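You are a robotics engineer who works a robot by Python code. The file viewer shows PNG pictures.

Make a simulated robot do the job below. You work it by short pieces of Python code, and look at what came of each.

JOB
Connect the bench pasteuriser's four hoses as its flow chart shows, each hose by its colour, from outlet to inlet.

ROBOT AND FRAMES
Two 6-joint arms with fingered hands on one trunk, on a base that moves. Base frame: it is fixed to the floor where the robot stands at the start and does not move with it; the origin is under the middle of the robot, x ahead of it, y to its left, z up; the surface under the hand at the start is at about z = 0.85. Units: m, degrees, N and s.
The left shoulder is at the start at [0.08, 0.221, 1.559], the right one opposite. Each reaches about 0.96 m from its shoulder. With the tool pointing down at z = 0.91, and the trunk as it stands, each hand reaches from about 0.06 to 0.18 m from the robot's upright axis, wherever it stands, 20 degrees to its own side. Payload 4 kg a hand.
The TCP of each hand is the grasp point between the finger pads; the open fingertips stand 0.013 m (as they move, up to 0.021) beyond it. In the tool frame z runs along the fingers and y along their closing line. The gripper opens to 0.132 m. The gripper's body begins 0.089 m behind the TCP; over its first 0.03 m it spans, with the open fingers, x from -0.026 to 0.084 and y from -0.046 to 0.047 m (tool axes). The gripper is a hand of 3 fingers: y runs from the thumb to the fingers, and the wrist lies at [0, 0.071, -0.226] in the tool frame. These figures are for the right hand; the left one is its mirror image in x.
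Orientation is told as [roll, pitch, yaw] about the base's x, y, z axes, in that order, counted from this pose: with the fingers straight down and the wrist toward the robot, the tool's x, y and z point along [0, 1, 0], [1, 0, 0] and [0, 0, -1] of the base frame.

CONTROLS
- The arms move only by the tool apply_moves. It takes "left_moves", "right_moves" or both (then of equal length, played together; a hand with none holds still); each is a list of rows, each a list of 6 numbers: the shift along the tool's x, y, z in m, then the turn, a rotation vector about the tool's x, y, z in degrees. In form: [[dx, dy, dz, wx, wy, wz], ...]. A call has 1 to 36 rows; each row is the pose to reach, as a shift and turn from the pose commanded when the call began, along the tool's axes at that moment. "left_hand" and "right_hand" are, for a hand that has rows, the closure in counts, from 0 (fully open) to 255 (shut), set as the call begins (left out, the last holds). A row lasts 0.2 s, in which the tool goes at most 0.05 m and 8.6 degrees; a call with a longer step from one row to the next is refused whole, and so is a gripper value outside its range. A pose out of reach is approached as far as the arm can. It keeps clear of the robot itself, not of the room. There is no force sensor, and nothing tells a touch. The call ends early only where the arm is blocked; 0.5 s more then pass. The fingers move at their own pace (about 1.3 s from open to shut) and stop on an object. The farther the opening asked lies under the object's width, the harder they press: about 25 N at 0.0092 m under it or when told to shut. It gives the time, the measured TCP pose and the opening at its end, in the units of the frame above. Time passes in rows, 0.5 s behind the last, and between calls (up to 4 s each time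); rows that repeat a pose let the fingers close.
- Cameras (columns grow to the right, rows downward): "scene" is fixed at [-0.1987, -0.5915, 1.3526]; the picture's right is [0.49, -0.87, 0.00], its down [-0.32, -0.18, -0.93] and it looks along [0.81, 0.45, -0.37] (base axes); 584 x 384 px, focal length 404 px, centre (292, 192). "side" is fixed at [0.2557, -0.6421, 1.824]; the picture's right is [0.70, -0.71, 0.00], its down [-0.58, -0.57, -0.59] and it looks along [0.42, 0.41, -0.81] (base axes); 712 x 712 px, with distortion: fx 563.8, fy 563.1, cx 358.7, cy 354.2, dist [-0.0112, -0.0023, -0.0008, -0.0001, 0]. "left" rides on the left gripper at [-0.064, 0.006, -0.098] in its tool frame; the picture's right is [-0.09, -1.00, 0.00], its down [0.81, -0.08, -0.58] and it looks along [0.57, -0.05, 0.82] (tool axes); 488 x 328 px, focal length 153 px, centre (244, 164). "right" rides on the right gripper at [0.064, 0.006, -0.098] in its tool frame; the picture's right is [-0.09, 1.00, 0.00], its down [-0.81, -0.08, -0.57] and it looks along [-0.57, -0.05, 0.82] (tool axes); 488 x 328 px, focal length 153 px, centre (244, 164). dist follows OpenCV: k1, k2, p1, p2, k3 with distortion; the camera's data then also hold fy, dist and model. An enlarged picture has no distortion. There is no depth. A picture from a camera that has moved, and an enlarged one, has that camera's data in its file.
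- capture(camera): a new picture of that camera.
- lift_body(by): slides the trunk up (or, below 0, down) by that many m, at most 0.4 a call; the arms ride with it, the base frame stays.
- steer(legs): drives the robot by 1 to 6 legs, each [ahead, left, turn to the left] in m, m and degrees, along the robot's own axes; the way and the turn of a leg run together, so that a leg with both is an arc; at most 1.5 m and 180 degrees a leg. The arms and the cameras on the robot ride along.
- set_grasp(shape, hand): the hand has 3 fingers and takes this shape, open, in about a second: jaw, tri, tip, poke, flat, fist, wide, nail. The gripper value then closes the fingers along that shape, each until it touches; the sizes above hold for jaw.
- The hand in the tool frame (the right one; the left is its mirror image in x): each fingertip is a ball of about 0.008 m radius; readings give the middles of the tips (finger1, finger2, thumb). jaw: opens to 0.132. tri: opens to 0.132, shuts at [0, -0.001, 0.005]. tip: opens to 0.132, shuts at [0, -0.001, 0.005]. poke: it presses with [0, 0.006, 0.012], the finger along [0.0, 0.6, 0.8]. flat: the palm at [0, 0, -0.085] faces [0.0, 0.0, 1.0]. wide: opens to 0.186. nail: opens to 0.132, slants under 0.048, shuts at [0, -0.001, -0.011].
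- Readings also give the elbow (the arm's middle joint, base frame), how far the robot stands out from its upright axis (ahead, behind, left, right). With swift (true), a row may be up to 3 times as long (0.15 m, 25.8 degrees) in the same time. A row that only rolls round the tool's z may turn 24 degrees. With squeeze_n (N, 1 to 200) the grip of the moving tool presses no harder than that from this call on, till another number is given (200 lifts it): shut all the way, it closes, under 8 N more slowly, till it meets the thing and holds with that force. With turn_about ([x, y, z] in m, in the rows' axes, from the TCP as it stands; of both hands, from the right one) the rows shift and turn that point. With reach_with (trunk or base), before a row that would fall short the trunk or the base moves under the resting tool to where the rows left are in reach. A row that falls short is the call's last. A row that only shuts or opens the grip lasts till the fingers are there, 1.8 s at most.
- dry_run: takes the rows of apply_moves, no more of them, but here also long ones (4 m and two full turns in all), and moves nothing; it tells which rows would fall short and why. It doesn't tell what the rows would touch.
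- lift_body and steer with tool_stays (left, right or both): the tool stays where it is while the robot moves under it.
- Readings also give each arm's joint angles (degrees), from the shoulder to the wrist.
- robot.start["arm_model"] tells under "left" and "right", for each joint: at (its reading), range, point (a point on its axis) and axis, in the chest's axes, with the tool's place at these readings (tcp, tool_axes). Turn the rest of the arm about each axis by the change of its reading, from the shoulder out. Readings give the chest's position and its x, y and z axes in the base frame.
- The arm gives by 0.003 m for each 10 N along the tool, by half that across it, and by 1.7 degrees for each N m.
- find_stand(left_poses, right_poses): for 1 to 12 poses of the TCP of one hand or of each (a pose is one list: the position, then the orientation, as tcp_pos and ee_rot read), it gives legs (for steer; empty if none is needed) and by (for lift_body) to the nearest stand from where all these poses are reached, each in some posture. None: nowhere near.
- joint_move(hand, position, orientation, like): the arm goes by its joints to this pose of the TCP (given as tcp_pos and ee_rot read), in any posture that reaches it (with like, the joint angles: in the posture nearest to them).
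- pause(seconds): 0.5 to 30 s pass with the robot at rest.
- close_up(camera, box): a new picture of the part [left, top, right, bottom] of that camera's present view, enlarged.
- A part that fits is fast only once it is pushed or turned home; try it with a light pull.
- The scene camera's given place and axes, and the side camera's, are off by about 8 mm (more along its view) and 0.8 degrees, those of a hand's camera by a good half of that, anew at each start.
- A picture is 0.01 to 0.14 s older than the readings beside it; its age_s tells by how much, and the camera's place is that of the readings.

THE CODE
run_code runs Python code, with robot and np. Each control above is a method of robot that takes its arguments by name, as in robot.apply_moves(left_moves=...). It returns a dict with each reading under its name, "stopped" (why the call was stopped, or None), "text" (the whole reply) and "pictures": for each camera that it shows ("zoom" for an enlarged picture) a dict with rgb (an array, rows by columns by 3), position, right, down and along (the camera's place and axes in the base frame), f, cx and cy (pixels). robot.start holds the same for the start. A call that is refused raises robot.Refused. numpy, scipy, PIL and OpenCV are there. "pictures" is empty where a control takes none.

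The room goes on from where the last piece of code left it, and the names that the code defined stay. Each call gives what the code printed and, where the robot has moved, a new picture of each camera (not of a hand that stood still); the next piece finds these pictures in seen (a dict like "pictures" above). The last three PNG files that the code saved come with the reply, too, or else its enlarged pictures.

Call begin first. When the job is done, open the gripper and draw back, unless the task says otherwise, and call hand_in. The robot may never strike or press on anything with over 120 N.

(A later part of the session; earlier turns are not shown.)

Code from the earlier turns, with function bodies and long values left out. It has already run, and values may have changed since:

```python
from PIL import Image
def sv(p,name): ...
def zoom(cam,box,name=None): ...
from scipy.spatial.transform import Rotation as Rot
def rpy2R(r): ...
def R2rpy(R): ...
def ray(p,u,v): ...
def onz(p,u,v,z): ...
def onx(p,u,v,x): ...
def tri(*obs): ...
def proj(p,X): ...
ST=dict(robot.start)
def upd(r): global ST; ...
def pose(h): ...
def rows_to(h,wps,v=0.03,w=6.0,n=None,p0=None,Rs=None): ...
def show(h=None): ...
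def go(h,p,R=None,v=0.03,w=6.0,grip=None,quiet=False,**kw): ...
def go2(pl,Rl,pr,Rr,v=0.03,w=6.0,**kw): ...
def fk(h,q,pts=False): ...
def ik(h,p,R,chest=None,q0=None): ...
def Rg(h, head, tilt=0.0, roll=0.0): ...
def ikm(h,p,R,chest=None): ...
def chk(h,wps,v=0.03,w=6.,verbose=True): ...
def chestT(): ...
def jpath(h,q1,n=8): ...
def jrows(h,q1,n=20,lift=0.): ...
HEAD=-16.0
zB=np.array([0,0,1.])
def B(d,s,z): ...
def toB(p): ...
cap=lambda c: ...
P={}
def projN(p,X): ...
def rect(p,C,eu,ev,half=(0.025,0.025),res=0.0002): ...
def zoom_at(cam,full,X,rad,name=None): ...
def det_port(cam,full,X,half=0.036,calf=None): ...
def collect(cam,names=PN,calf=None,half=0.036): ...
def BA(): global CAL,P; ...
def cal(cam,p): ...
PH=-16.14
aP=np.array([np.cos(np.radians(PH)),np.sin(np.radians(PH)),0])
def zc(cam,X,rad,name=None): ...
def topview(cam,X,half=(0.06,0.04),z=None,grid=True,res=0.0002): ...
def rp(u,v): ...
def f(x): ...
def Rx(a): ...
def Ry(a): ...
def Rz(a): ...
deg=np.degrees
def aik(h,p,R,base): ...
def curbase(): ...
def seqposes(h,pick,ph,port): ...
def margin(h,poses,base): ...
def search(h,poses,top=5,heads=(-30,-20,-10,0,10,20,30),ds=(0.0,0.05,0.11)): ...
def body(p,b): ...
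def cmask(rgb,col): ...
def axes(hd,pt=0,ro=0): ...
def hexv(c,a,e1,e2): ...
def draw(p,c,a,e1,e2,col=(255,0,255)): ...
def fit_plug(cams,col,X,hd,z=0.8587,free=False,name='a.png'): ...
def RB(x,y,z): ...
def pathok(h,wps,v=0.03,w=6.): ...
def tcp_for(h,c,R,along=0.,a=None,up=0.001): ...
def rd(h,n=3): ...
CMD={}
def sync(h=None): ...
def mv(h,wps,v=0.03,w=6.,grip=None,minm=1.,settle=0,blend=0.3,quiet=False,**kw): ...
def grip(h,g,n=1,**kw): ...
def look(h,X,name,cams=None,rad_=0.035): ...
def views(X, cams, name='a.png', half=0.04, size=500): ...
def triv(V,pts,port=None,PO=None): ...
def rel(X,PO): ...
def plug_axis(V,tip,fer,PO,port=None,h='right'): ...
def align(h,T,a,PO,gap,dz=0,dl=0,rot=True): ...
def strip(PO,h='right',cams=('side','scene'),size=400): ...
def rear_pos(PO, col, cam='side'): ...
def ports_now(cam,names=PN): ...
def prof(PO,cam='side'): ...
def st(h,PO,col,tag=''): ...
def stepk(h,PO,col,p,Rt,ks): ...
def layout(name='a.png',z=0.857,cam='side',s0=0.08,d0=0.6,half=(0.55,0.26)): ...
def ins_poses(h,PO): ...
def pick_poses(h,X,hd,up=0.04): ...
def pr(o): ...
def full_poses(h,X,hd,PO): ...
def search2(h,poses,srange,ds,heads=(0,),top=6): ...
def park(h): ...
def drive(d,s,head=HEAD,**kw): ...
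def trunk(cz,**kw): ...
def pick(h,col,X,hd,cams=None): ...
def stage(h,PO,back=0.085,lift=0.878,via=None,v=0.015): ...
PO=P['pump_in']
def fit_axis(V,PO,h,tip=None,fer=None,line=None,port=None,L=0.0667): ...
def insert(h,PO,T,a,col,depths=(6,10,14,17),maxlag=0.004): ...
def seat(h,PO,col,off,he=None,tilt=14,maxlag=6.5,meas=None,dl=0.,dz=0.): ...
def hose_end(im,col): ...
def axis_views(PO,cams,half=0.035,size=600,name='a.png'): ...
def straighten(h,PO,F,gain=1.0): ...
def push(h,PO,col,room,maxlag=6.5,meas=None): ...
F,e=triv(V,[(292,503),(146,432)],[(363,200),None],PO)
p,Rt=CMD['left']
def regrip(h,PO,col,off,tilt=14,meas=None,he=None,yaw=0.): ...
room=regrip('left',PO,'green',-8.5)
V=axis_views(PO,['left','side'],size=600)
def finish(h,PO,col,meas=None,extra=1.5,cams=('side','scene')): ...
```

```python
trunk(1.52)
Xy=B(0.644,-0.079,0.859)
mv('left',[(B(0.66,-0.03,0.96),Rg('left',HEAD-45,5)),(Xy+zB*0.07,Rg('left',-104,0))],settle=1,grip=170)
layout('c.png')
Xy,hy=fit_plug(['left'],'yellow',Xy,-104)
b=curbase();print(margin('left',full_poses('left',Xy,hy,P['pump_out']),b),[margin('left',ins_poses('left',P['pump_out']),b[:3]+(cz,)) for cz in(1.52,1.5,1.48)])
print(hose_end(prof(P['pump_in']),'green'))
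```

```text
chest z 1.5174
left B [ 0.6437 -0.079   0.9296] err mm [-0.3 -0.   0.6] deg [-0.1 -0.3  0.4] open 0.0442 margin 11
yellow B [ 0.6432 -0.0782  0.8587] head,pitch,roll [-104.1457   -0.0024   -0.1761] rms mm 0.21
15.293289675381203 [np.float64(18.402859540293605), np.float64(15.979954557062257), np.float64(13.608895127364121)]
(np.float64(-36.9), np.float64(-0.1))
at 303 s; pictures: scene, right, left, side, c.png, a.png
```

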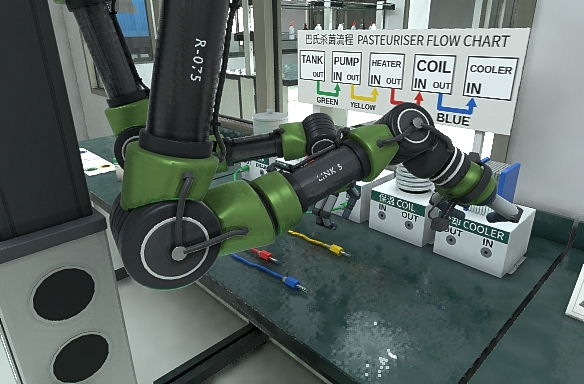

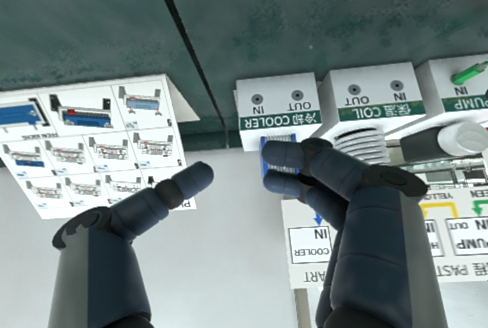

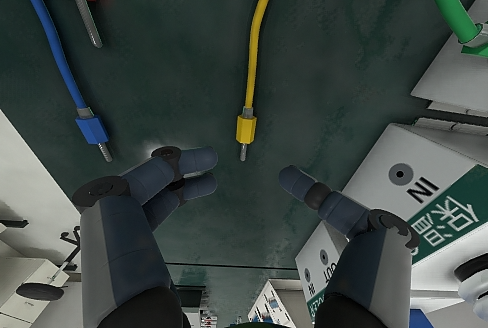

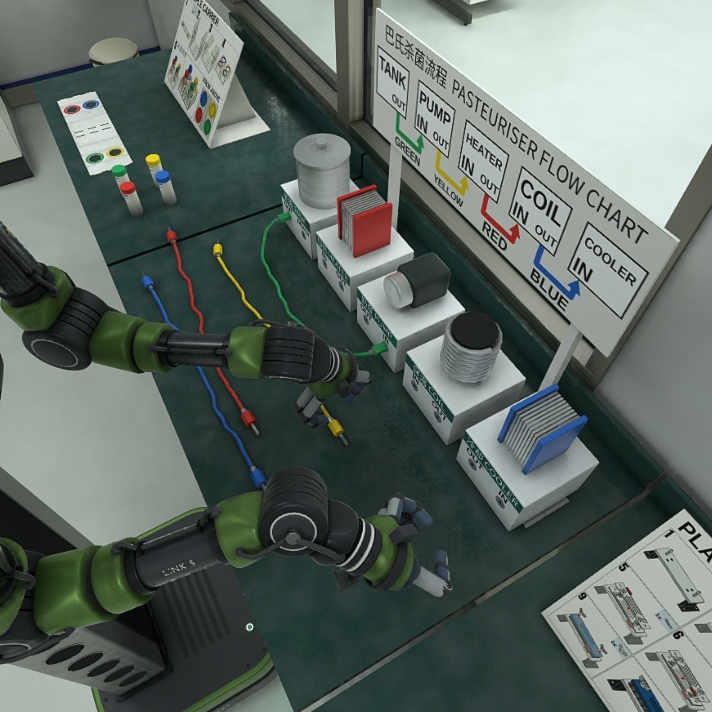

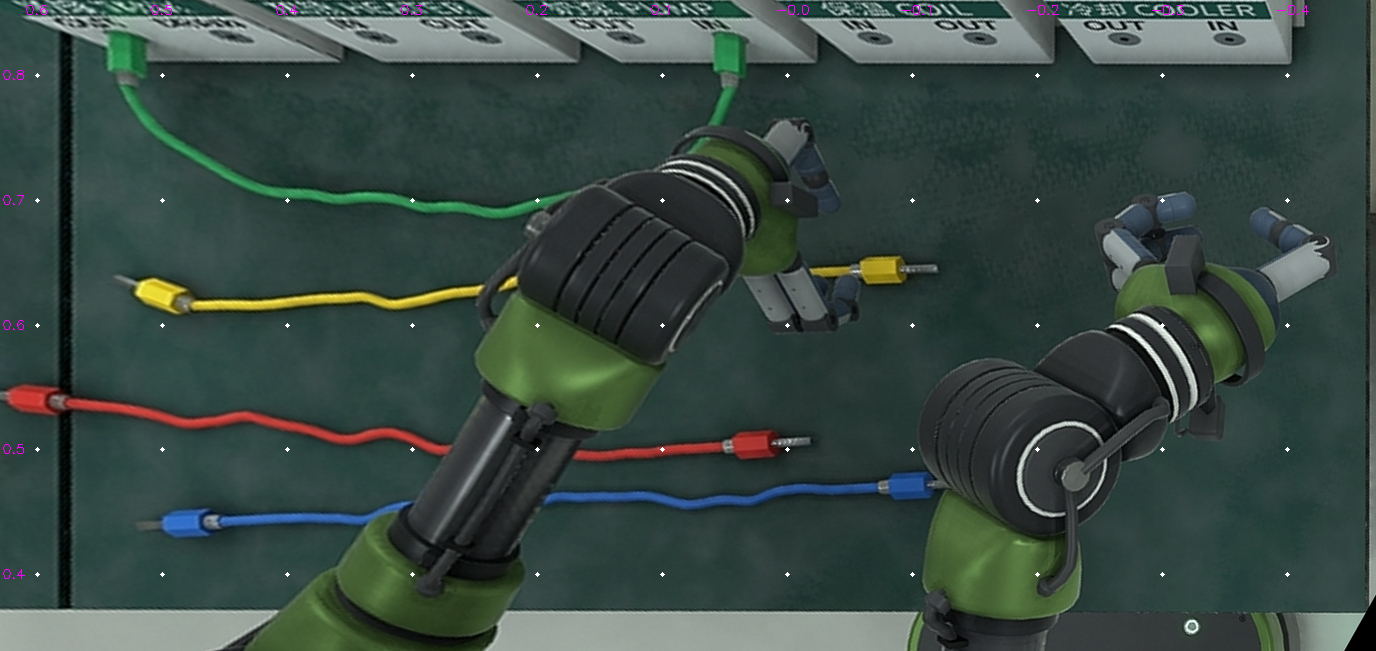

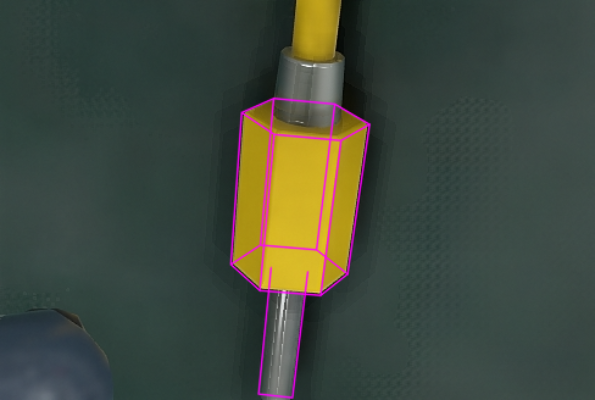

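```python
t,R,hd=pick('left','yellow',Xy,hy)
def stage_at(h,q,hd=PH,tilt=12,lift=0.872,via=None,v=0.015):
    p,R=CMD[h];R8=Rg(h,hd,tilt);q=np.array([q[0],q[1],lift])
    mv(h,[(np.array([p[0],p[1],lift]),R)]+(via or [])+[(q,R8)],v=v,w=5)
    print(ST[h+'_fingertips'])
    q=q.copy();q[2]=0.8497
    mv(h,[(q,R8)],v=0.006,settle=2,blend=0,squeeze_n=5)
    print(ST[h+'_fingertips'])
    return q
if ST['left_opening']>0.012:
    PO=P['pump_out'];q=stage_at('left',B(0.645,0.05,0),PH-10)
    V=views(q+aP*0.012+zB*0.012,['left','side'],half=0.05,size=600,name='c.png')
```

```text
left B [ 0.6432 -0.0786  0.8854] err mm [ 0.  -0.3  0.4] deg [ 0.  -0.3 -0.1] open 0.037 margin 37
yellow B [ 0.6435 -0.0782  0.8587] head,pitch,roll [-104.0208   -0.0071   -0.0239] rms mm 0.33
left B [ 0.6439 -0.0778  0.8578] err mm [ 0.4  0.3 -0.2] deg [ 0.  -0.2 -0.2] open 0.0371 margin 40
left B [ 0.6447 -0.0778  0.8489] err mm [1.2 0.4 1.7] deg [ 0.  -0.4 -0.1] open 0.0371 margin 42
grip 255 0.0186 [[-0.0123, 0.0159, -0.0109], [0.0125, 0.0166, -0.0114], [-0.0002, -0.0187, -0.0131]]
left B [ 0.645  -0.0781  0.8595] err mm [1.5 0.  0.3] deg [-0.1 -0.3 -0.2] open 0.0184 margin 42
grip 255 0.0169 [[-0.0112, 0.0147, -0.0104], [0.0125, 0.0152, -0.0108], [0.0003, -0.0161, -0.0129]]
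left B [0.6453 0.0501 0.872 ] err mm [0.3 0.1 0. ] deg [-0.1  0.2  0.1] open 0.017 margin 24
[[-0.0112, 0.0147, -0.0104], [0.0125, 0.0152, -0.0108], [0.0003, -0.0161, -0.0129]]
left B [0.6447 0.0498 0.8492] err mm [-0.3 -0.2 -0.5] deg [-0.   0.3  0.4] open 0.0171 margin 24
[[-0.0122, 0.0162, -0.011], [0.0123, 0.0158, -0.0101], [0.0003, -0.0161, -0.0129]]
at 316 s; pictures: scene, left, side, b.png, a.png, c.png
```

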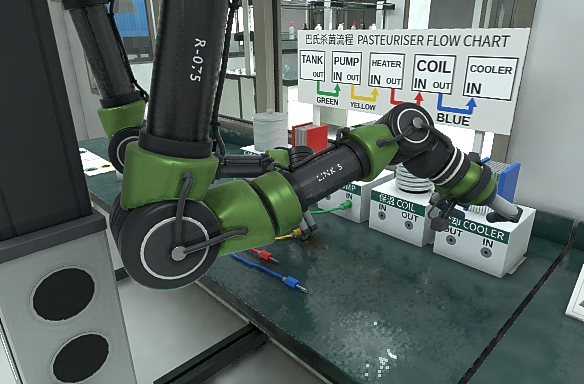

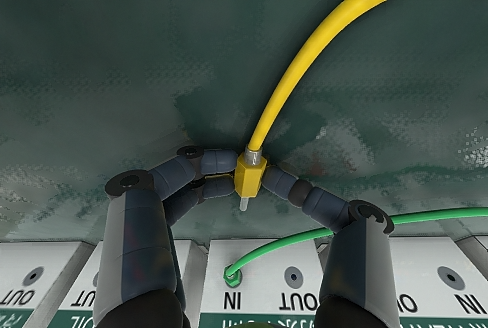

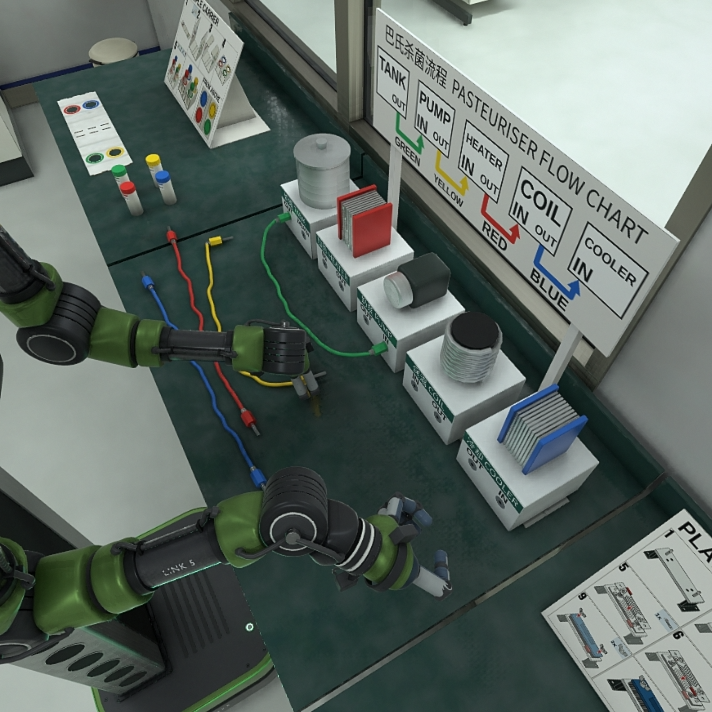

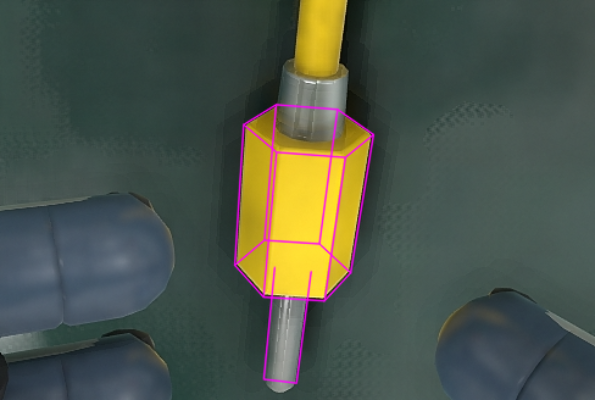

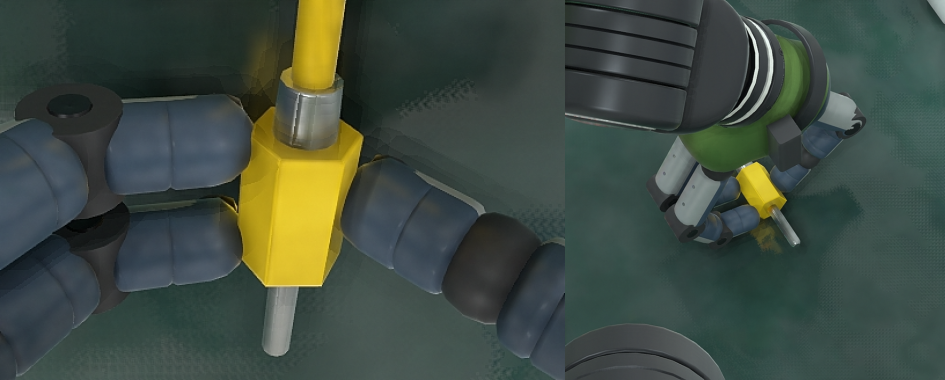

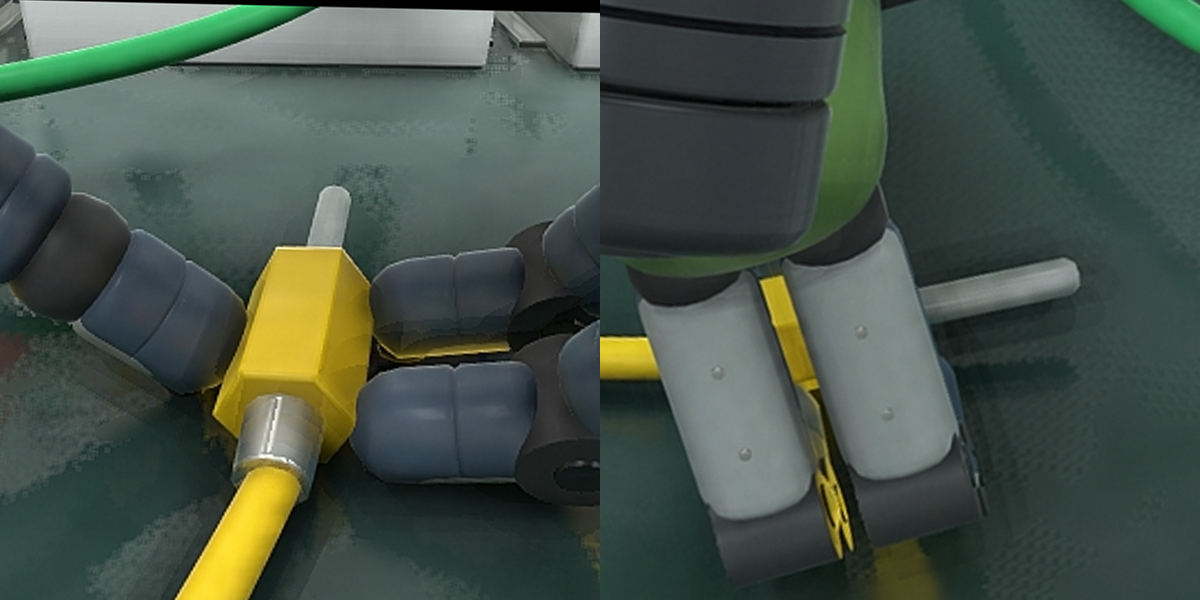

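```python
R6=Rg('left',PH-10,6);p,Rt=CMD['left'];c=p+Rt@np.array([0,0,-0.0115]);q2=c-R6@np.array([0,0,-0.0115]);q2[2]=0.8475
mv('left',[(q2,R6)],v=0.002,w=2,settle=1,blend=0,squeeze_n=3)
grip('left',255,1,squeeze_n=12)
mv('left',[(q2+zB*0.012,R6)],v=0.006,settle=1)
grip('left',255,1,squeeze_n=18);upd(robot.pause(seconds=3));print(ST['left_opening'],ST['left_fingertips'])
V=views(q2+aP*0.012+zB*0.024,['left','side'],half=0.05,size=600)
```

```text
left B [0.6451 0.0508 0.8475] err mm [1.3 0.6 0. ] deg [0.1 0.1 0.2] open 0.0171 margin 24
grip 255 0.0165 [[-0.012, 0.0147, -0.0112], [0.012, 0.0163, -0.0111], [0.0003, -0.0162, -0.0135]]
left B [0.6437 0.0507 0.8595] err mm [-0.2  0.5  0. ] deg [0.1 0.1 0.2] open 0.0164 margin 22
grip 255 0.0164 [[-0.0119, 0.0132, -0.0109], [0.0119, 0.0151, -0.0113], [0.0006, -0.0163, -0.0136]]
0.0164 [[-0.0119, 0.0132, -0.0109], [0.0119, 0.0151, -0.0113], [0.0006, -0.0163, -0.0136]]
at 322 s; pictures: scene, left, side, a.png
```

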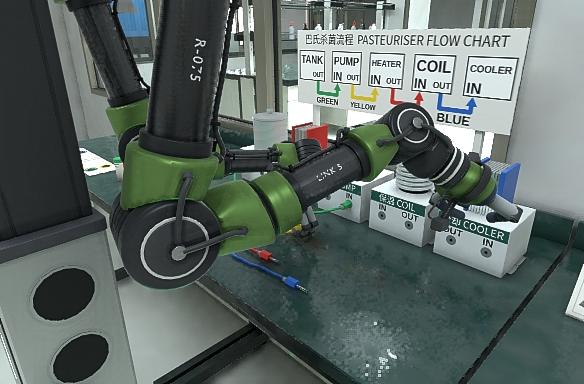

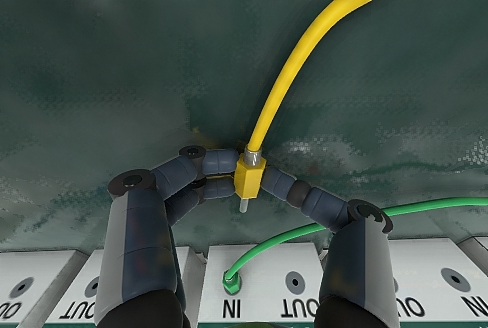

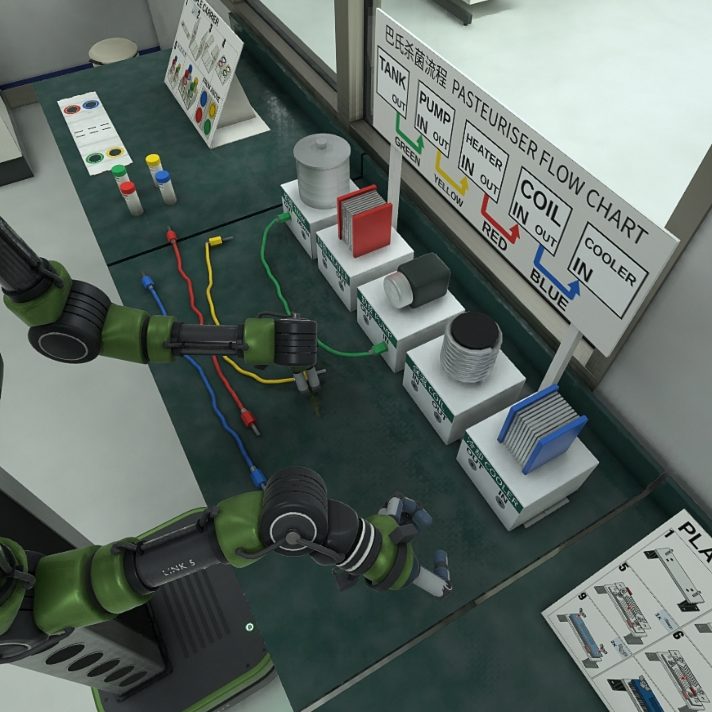

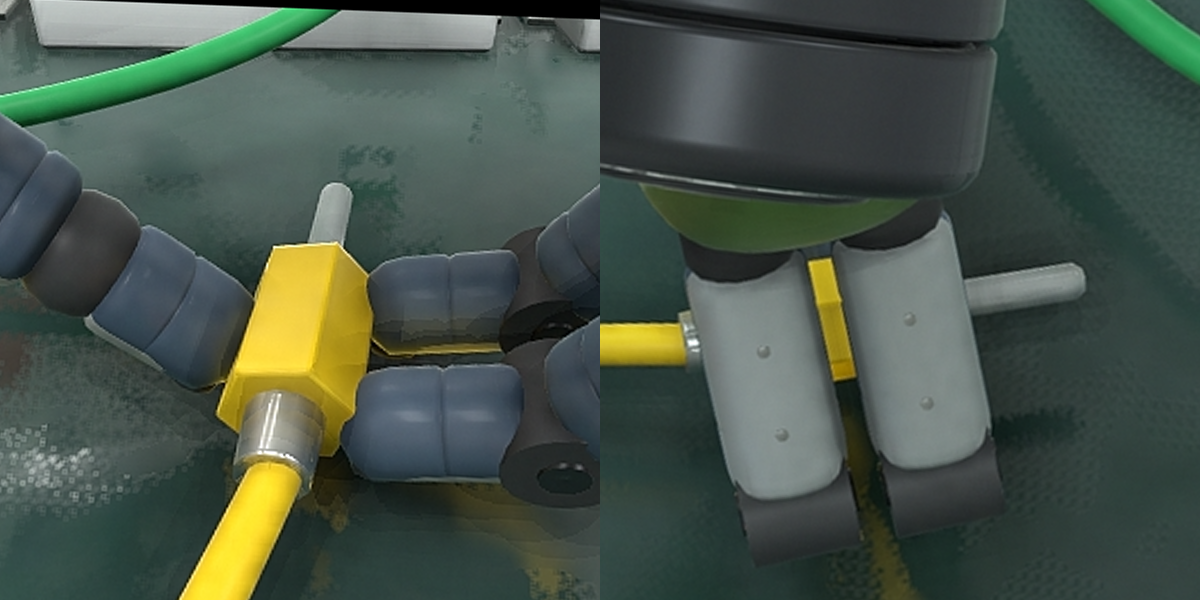

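```python
T,a=fit_axis(V,PO,'left',tip=[(336,196),(478,280)],fer=[(272,475),(87,343)])
pt,Rt=align('left',T,a,PO,0.012);print(R2rpy(Rt))
p=CMD['left'][0]
mv('left',[(np.array([p[0],p[1],0.9]),None),(pt-aP*0.05+zB*0.018,Rt),(pt+zB*0.01,Rt),(pt,Rt)],v=0.015,settle=1)
print(ST['left_fingertips'])
V=views(PO-aP*0.04,['left','side'],half=0.05,size=700)
```

```text
tip [-126.9  -56.1  -27.2] yaw,pitch [-10.2   0.1] dL -0.3 res 0.61 tool [ 0.0431  0.001  -0.0093] [0.9948 0.0077 0.1018]
[   5.9158    0.0254 -105.8673]
left B [0.7597 0.0966 0.8873] err mm [ 1.6 -2.1  0.5] deg [-0.   0.2 -0. ] open 0.0154 margin 16
[[-0.0119, 0.0132, -0.0109], [0.0119, 0.0151, -0.0113], [0.0, -0.0157, -0.0127]]
at 325 s; pictures: scene, left, side, a.png
```

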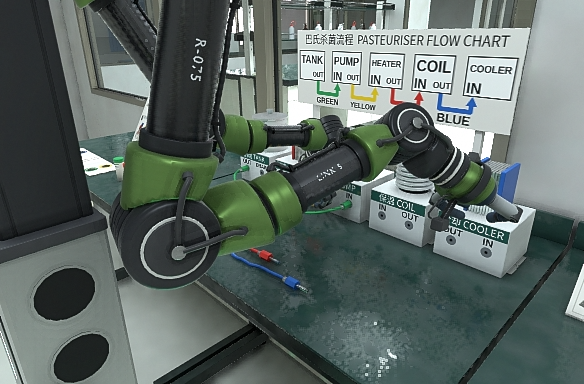

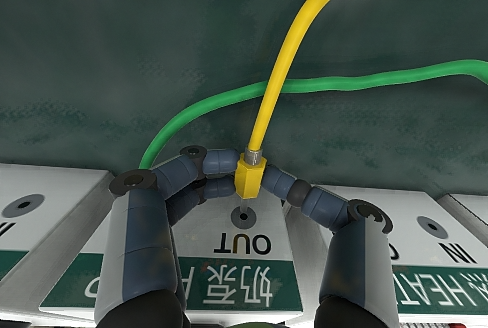

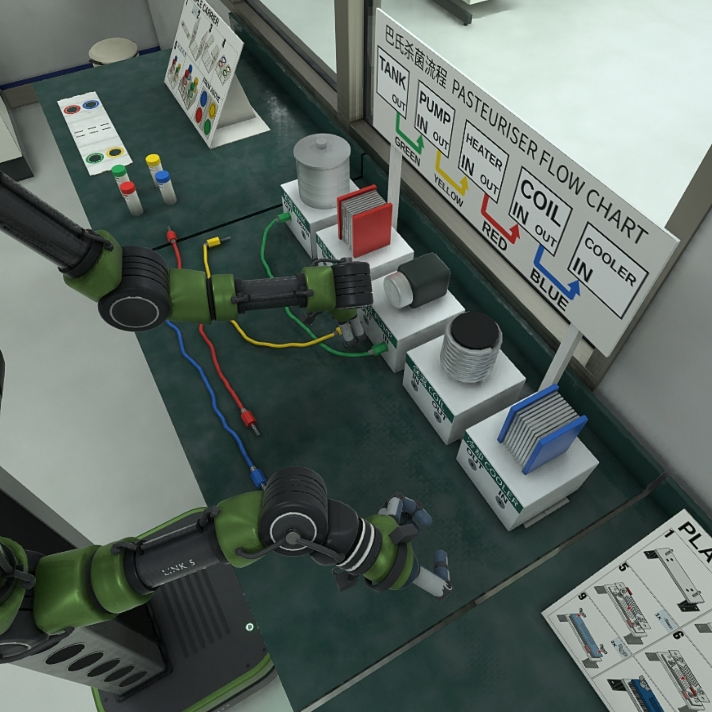

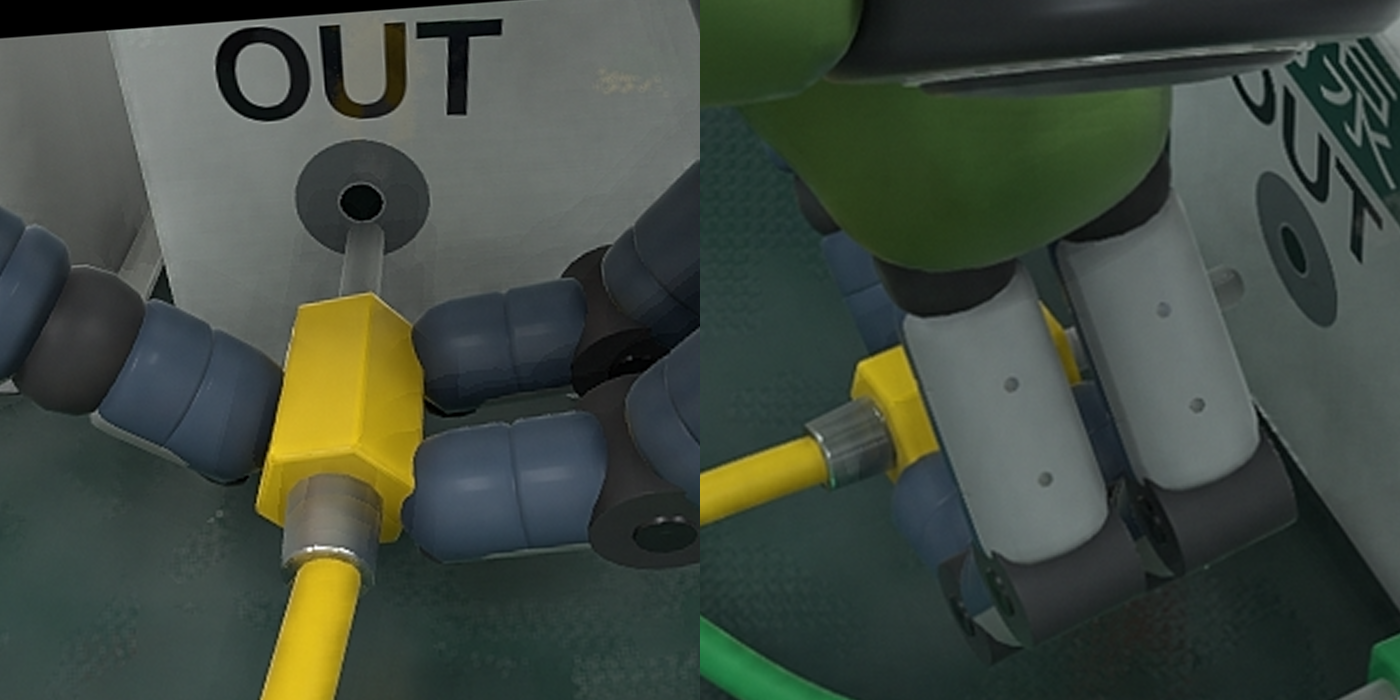

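```python
T,a=fit_axis(V,PO,'left',tip=[(365,236),(533,286)],fer=[(328,574),(122,459)],port=[(362,202),(594,249)])
pt,Rt=align('left',T,a,PO,0.004);print(R2rpy(Rt))
keep=CMD['left'];trunk(1.495,tool_stays='left');CMD['left']=keep
mv('left',[(pt,Rt)],v=0.004,w=3,settle=1,blend=0)
V=views(PO-aP*0.035,['left','side'],half=0.045,size=750)
```

```text
tip [-10.4  -1.2  -0.8] yaw,pitch [-0.5  1. ] dL -0.3 res 0.28 tool [ 0.043  -0.0004 -0.0082] [0.9966 0.0125 0.082 ]
[   4.8543    0.0265 -105.3986]
chest z 1.4989
left B [0.7646 0.0977 0.8873] err mm [-0.2 -1.2 -1.2] deg [-0.1 -0.   0.1] open 0.0154 margin 20
at 328 s; pictures: scene, right, left, side, a.png
```

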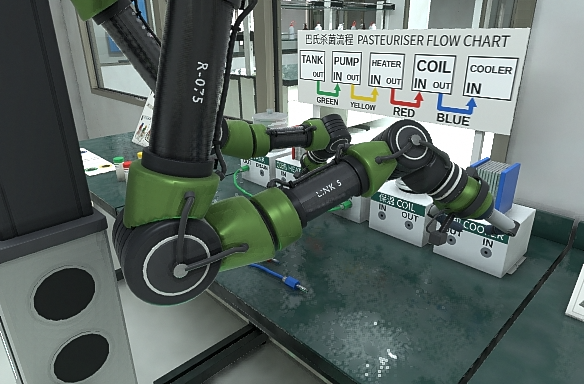

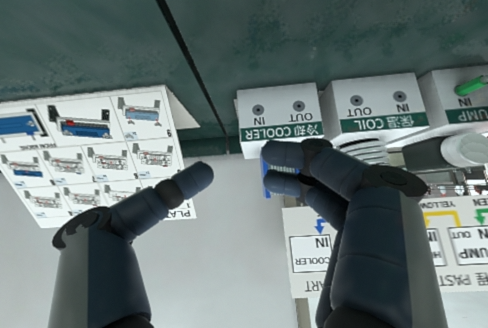

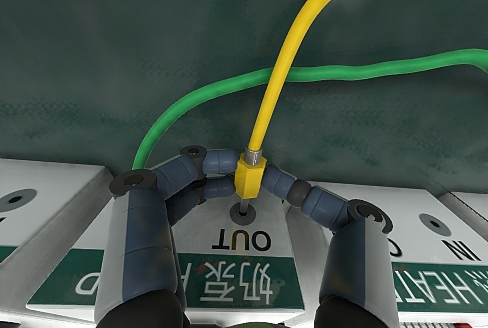

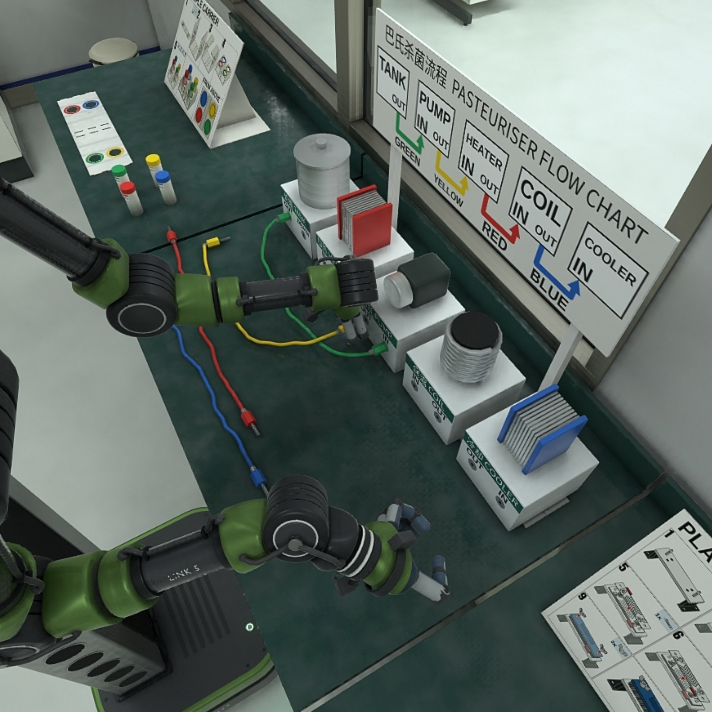

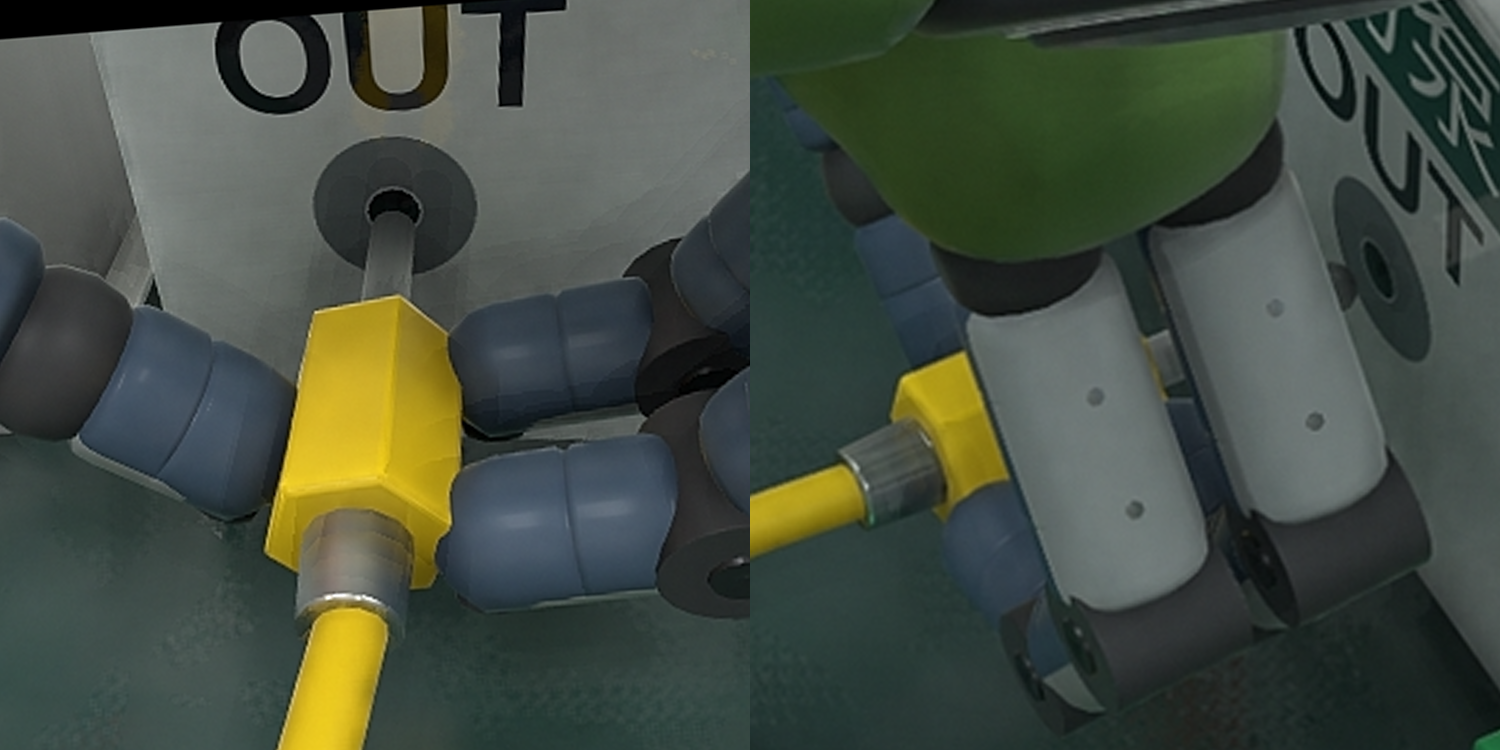

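```python
T,a=fit_axis(V,PO,'left',tip=[(392,228),(593,287)],fer=[(350,627),(107,491)],port=[(394,208),(629,268)])
insert('left',PO,T,a,'yellow',depths=(6,10,14,17,19))
V=axis_views(PO,['left','side'],size=600)
```

```text
tip [-4.8 -0.  -0.5] yaw,pitch [ 0.2 -0.5] dL -0.2 res 0.28 tool [ 0.0436  0.0001 -0.009 ] [0.9954 0.0106 0.095 ]
depth 6 lag [0.1 1.3 0.1] hose end (np.float64(-59.8), np.float64(-0.8))
depth 10 lag [0.4 0.9 1.5] hose end (np.float64(-56.8), np.float64(-0.5))
depth 14 lag [ 0.9 -0.6  1.9] hose end (np.float64(-52.5), np.float64(-0.2))
depth 17 lag [0.7 0.9 0.6] hose end (np.float64(-50.1), np.float64(-0.5))
depth 19 lag [ 3.1 -0.3  1.2] hose end (np.float64(-49.0), np.float64(-0.6))
at 332 s; pictures: scene, left, side, a.png
```

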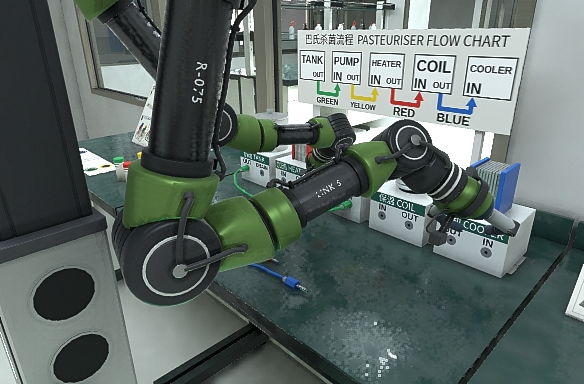

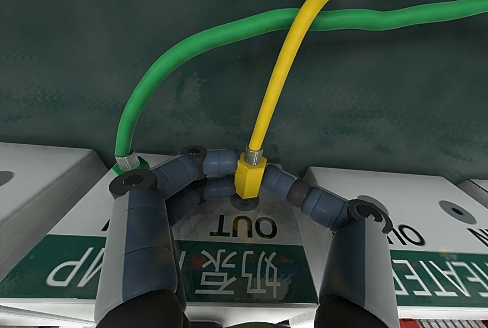

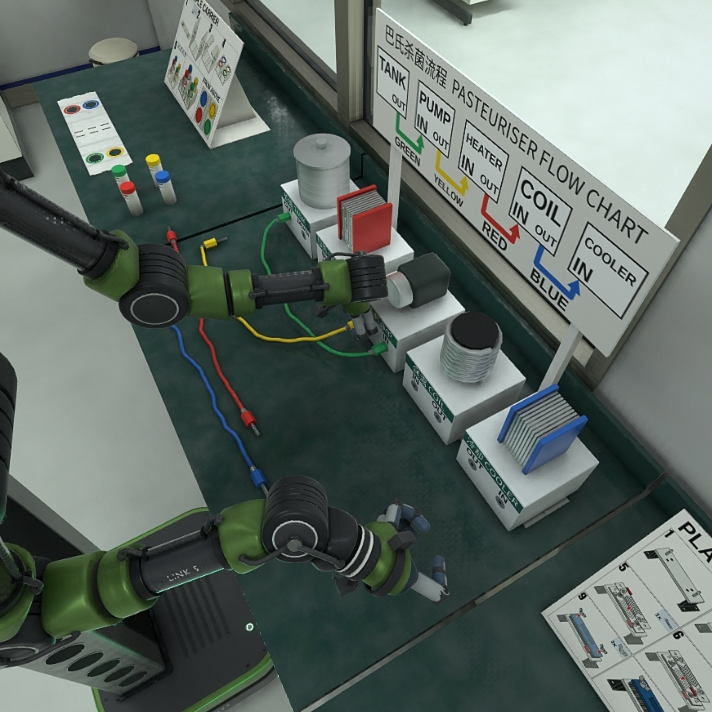

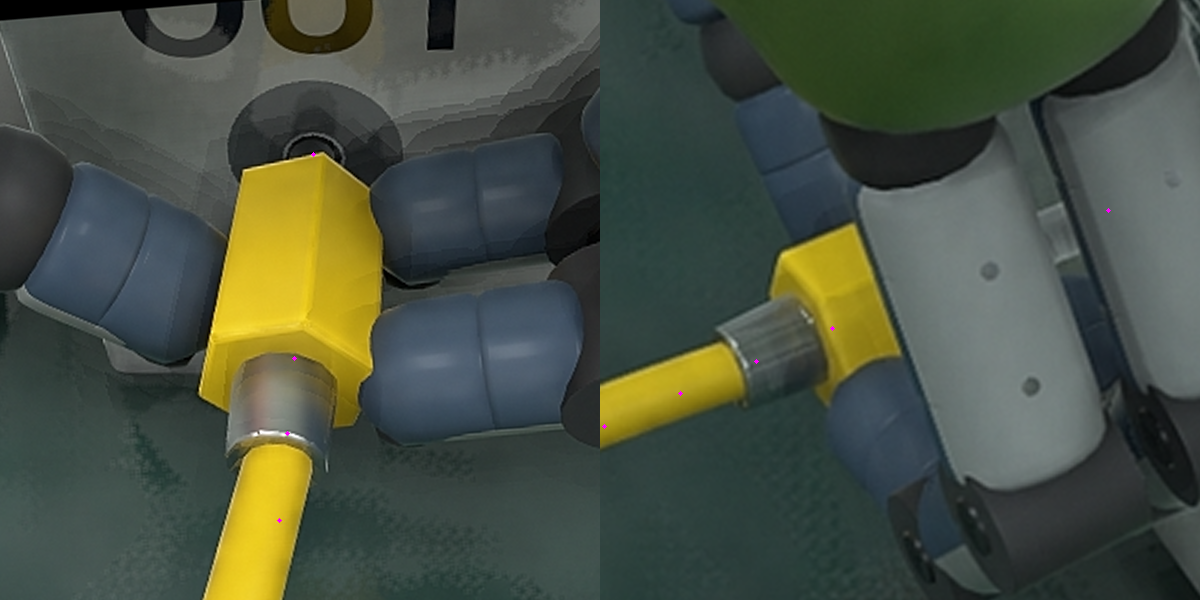

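```python
room=regrip('left',PO,'yellow',-4,tilt=9)
he=push('left',PO,'yellow',room)
V=axis_views(PO,['left','side'],size=600)
```

```text
grip 203 0.0264 [[-0.0116, 0.0217, -0.0112], [0.0117, 0.0213, -0.0114], [0.0007, -0.0219, -0.0121]]
left B [0.7842 0.0978 0.8877] err mm [ 0.  -0.5 -1. ] deg [ 0.   0.2 -0.3] open 0.0266 margin 24
grip 255 0.0158 [[-0.0123, 0.0134, -0.012], [0.0118, 0.0142, -0.0113], [0.0005, -0.0154, -0.0133]]
he -48.7 now (np.float64(-48.5), np.float64(0.1))
start -48.5 lag0 0.1
1.5 hose end -48.5 0.4 lag 1.6 arm [1.5 0.4 1.3] 0.0158
3.0 hose end -48.4 0.2 lag 3.0 arm [1.9 0.4 0.2] 0.0158
4.5 hose end -48.0 0.5 lag 4.1 arm [1.4 0.3 1.5] 0.0153
6.0 hose end -47.5 0.3 lag 5.1 arm [2.6 0.4 1.1] 0.0147
7.5 hose end -47.2 0.4 lag 6.3 arm [5.2 0.2 1.3] 0.0146
9.0 hose end -46.9 0.6 lag 7.5 arm [6.1 0.3 1.5] 0.0147
at 340 s; pictures: scene, left, side, a.png
```

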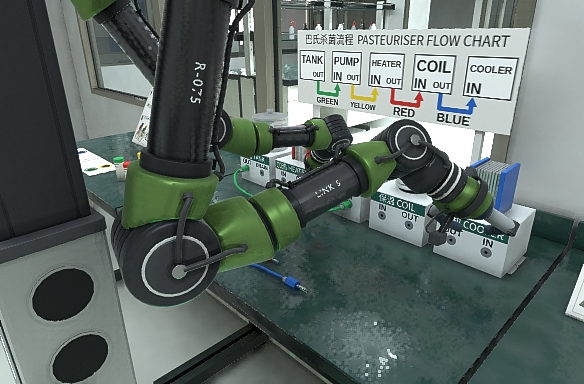

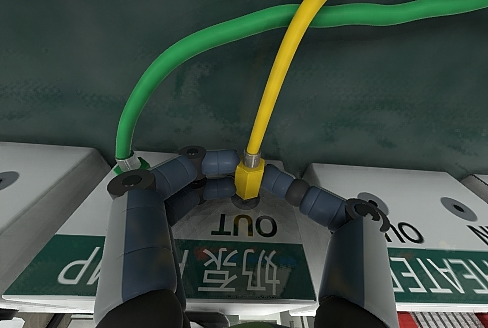

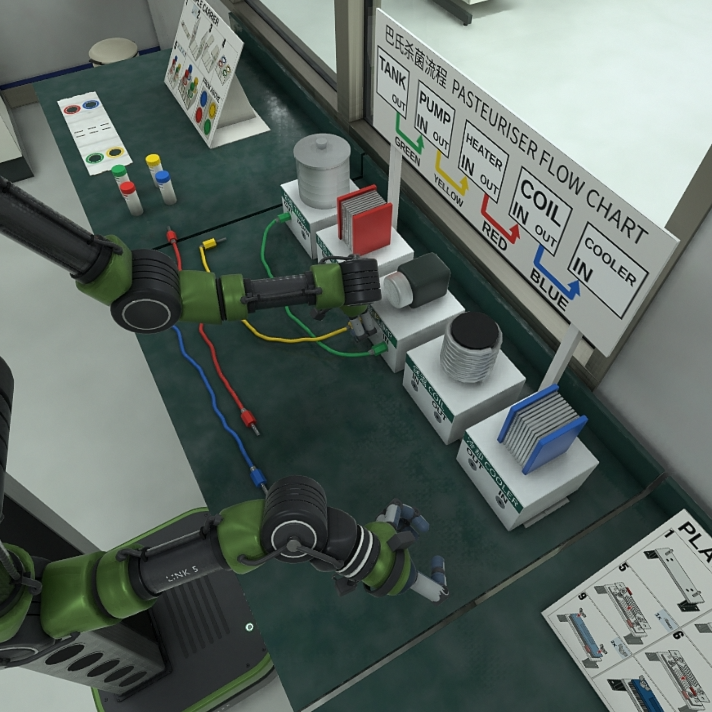

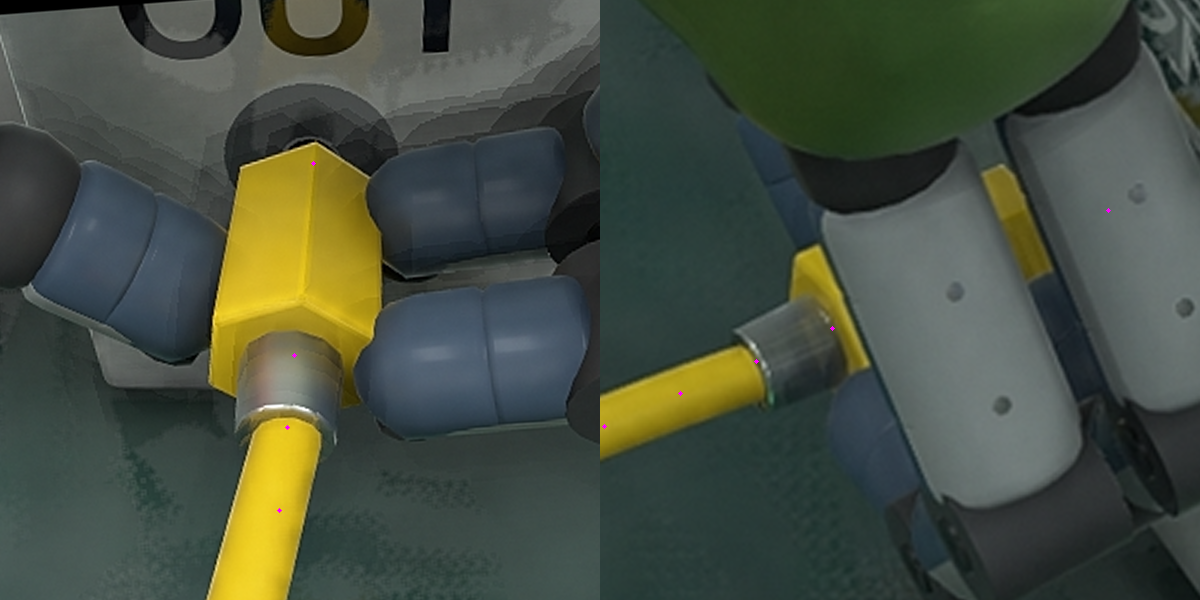

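```python
def steps(h,PO,col,ks,meas=None,maxarm=7.5):
    meas=meas or (lambda: hose_end(prof(PO),col));p,Rt=CMD[h]
    for k in ks:
        mv(h,[(p+aP*k/1000,Rt)],v=0.002,settle=1,blend=0,quiet=True,minm=-3);arm=rel(CMD[h][0],pose(h)[0]).round(1)
        print(k,meas(),arm,ST[h+'_opening'])
        if arm[0]>maxarm: break
steps('left',PO,'yellow',[0.7,1.4,2.1,3])
```

```text
0.7 (np.float64(-46.8), np.float64(0.6)) [ 6.3 -0.8  1.9] 0.0147
1.4 (np.float64(-43.5), np.float64(0.4)) [3.1 0.1 0.7] 0.0146
2.1 (np.float64(-43.0), np.float64(0.2)) [ 3.  -0.   1.2] 0.0146
3 (np.float64(-40.8), np.float64(0.1)) [ 3.2 -0.3  0.8] 0.0146
at 343 s; pictures: scene, left, side, 1090_zoom.png, 1093_zoom.png, 1096_zoom.png
```

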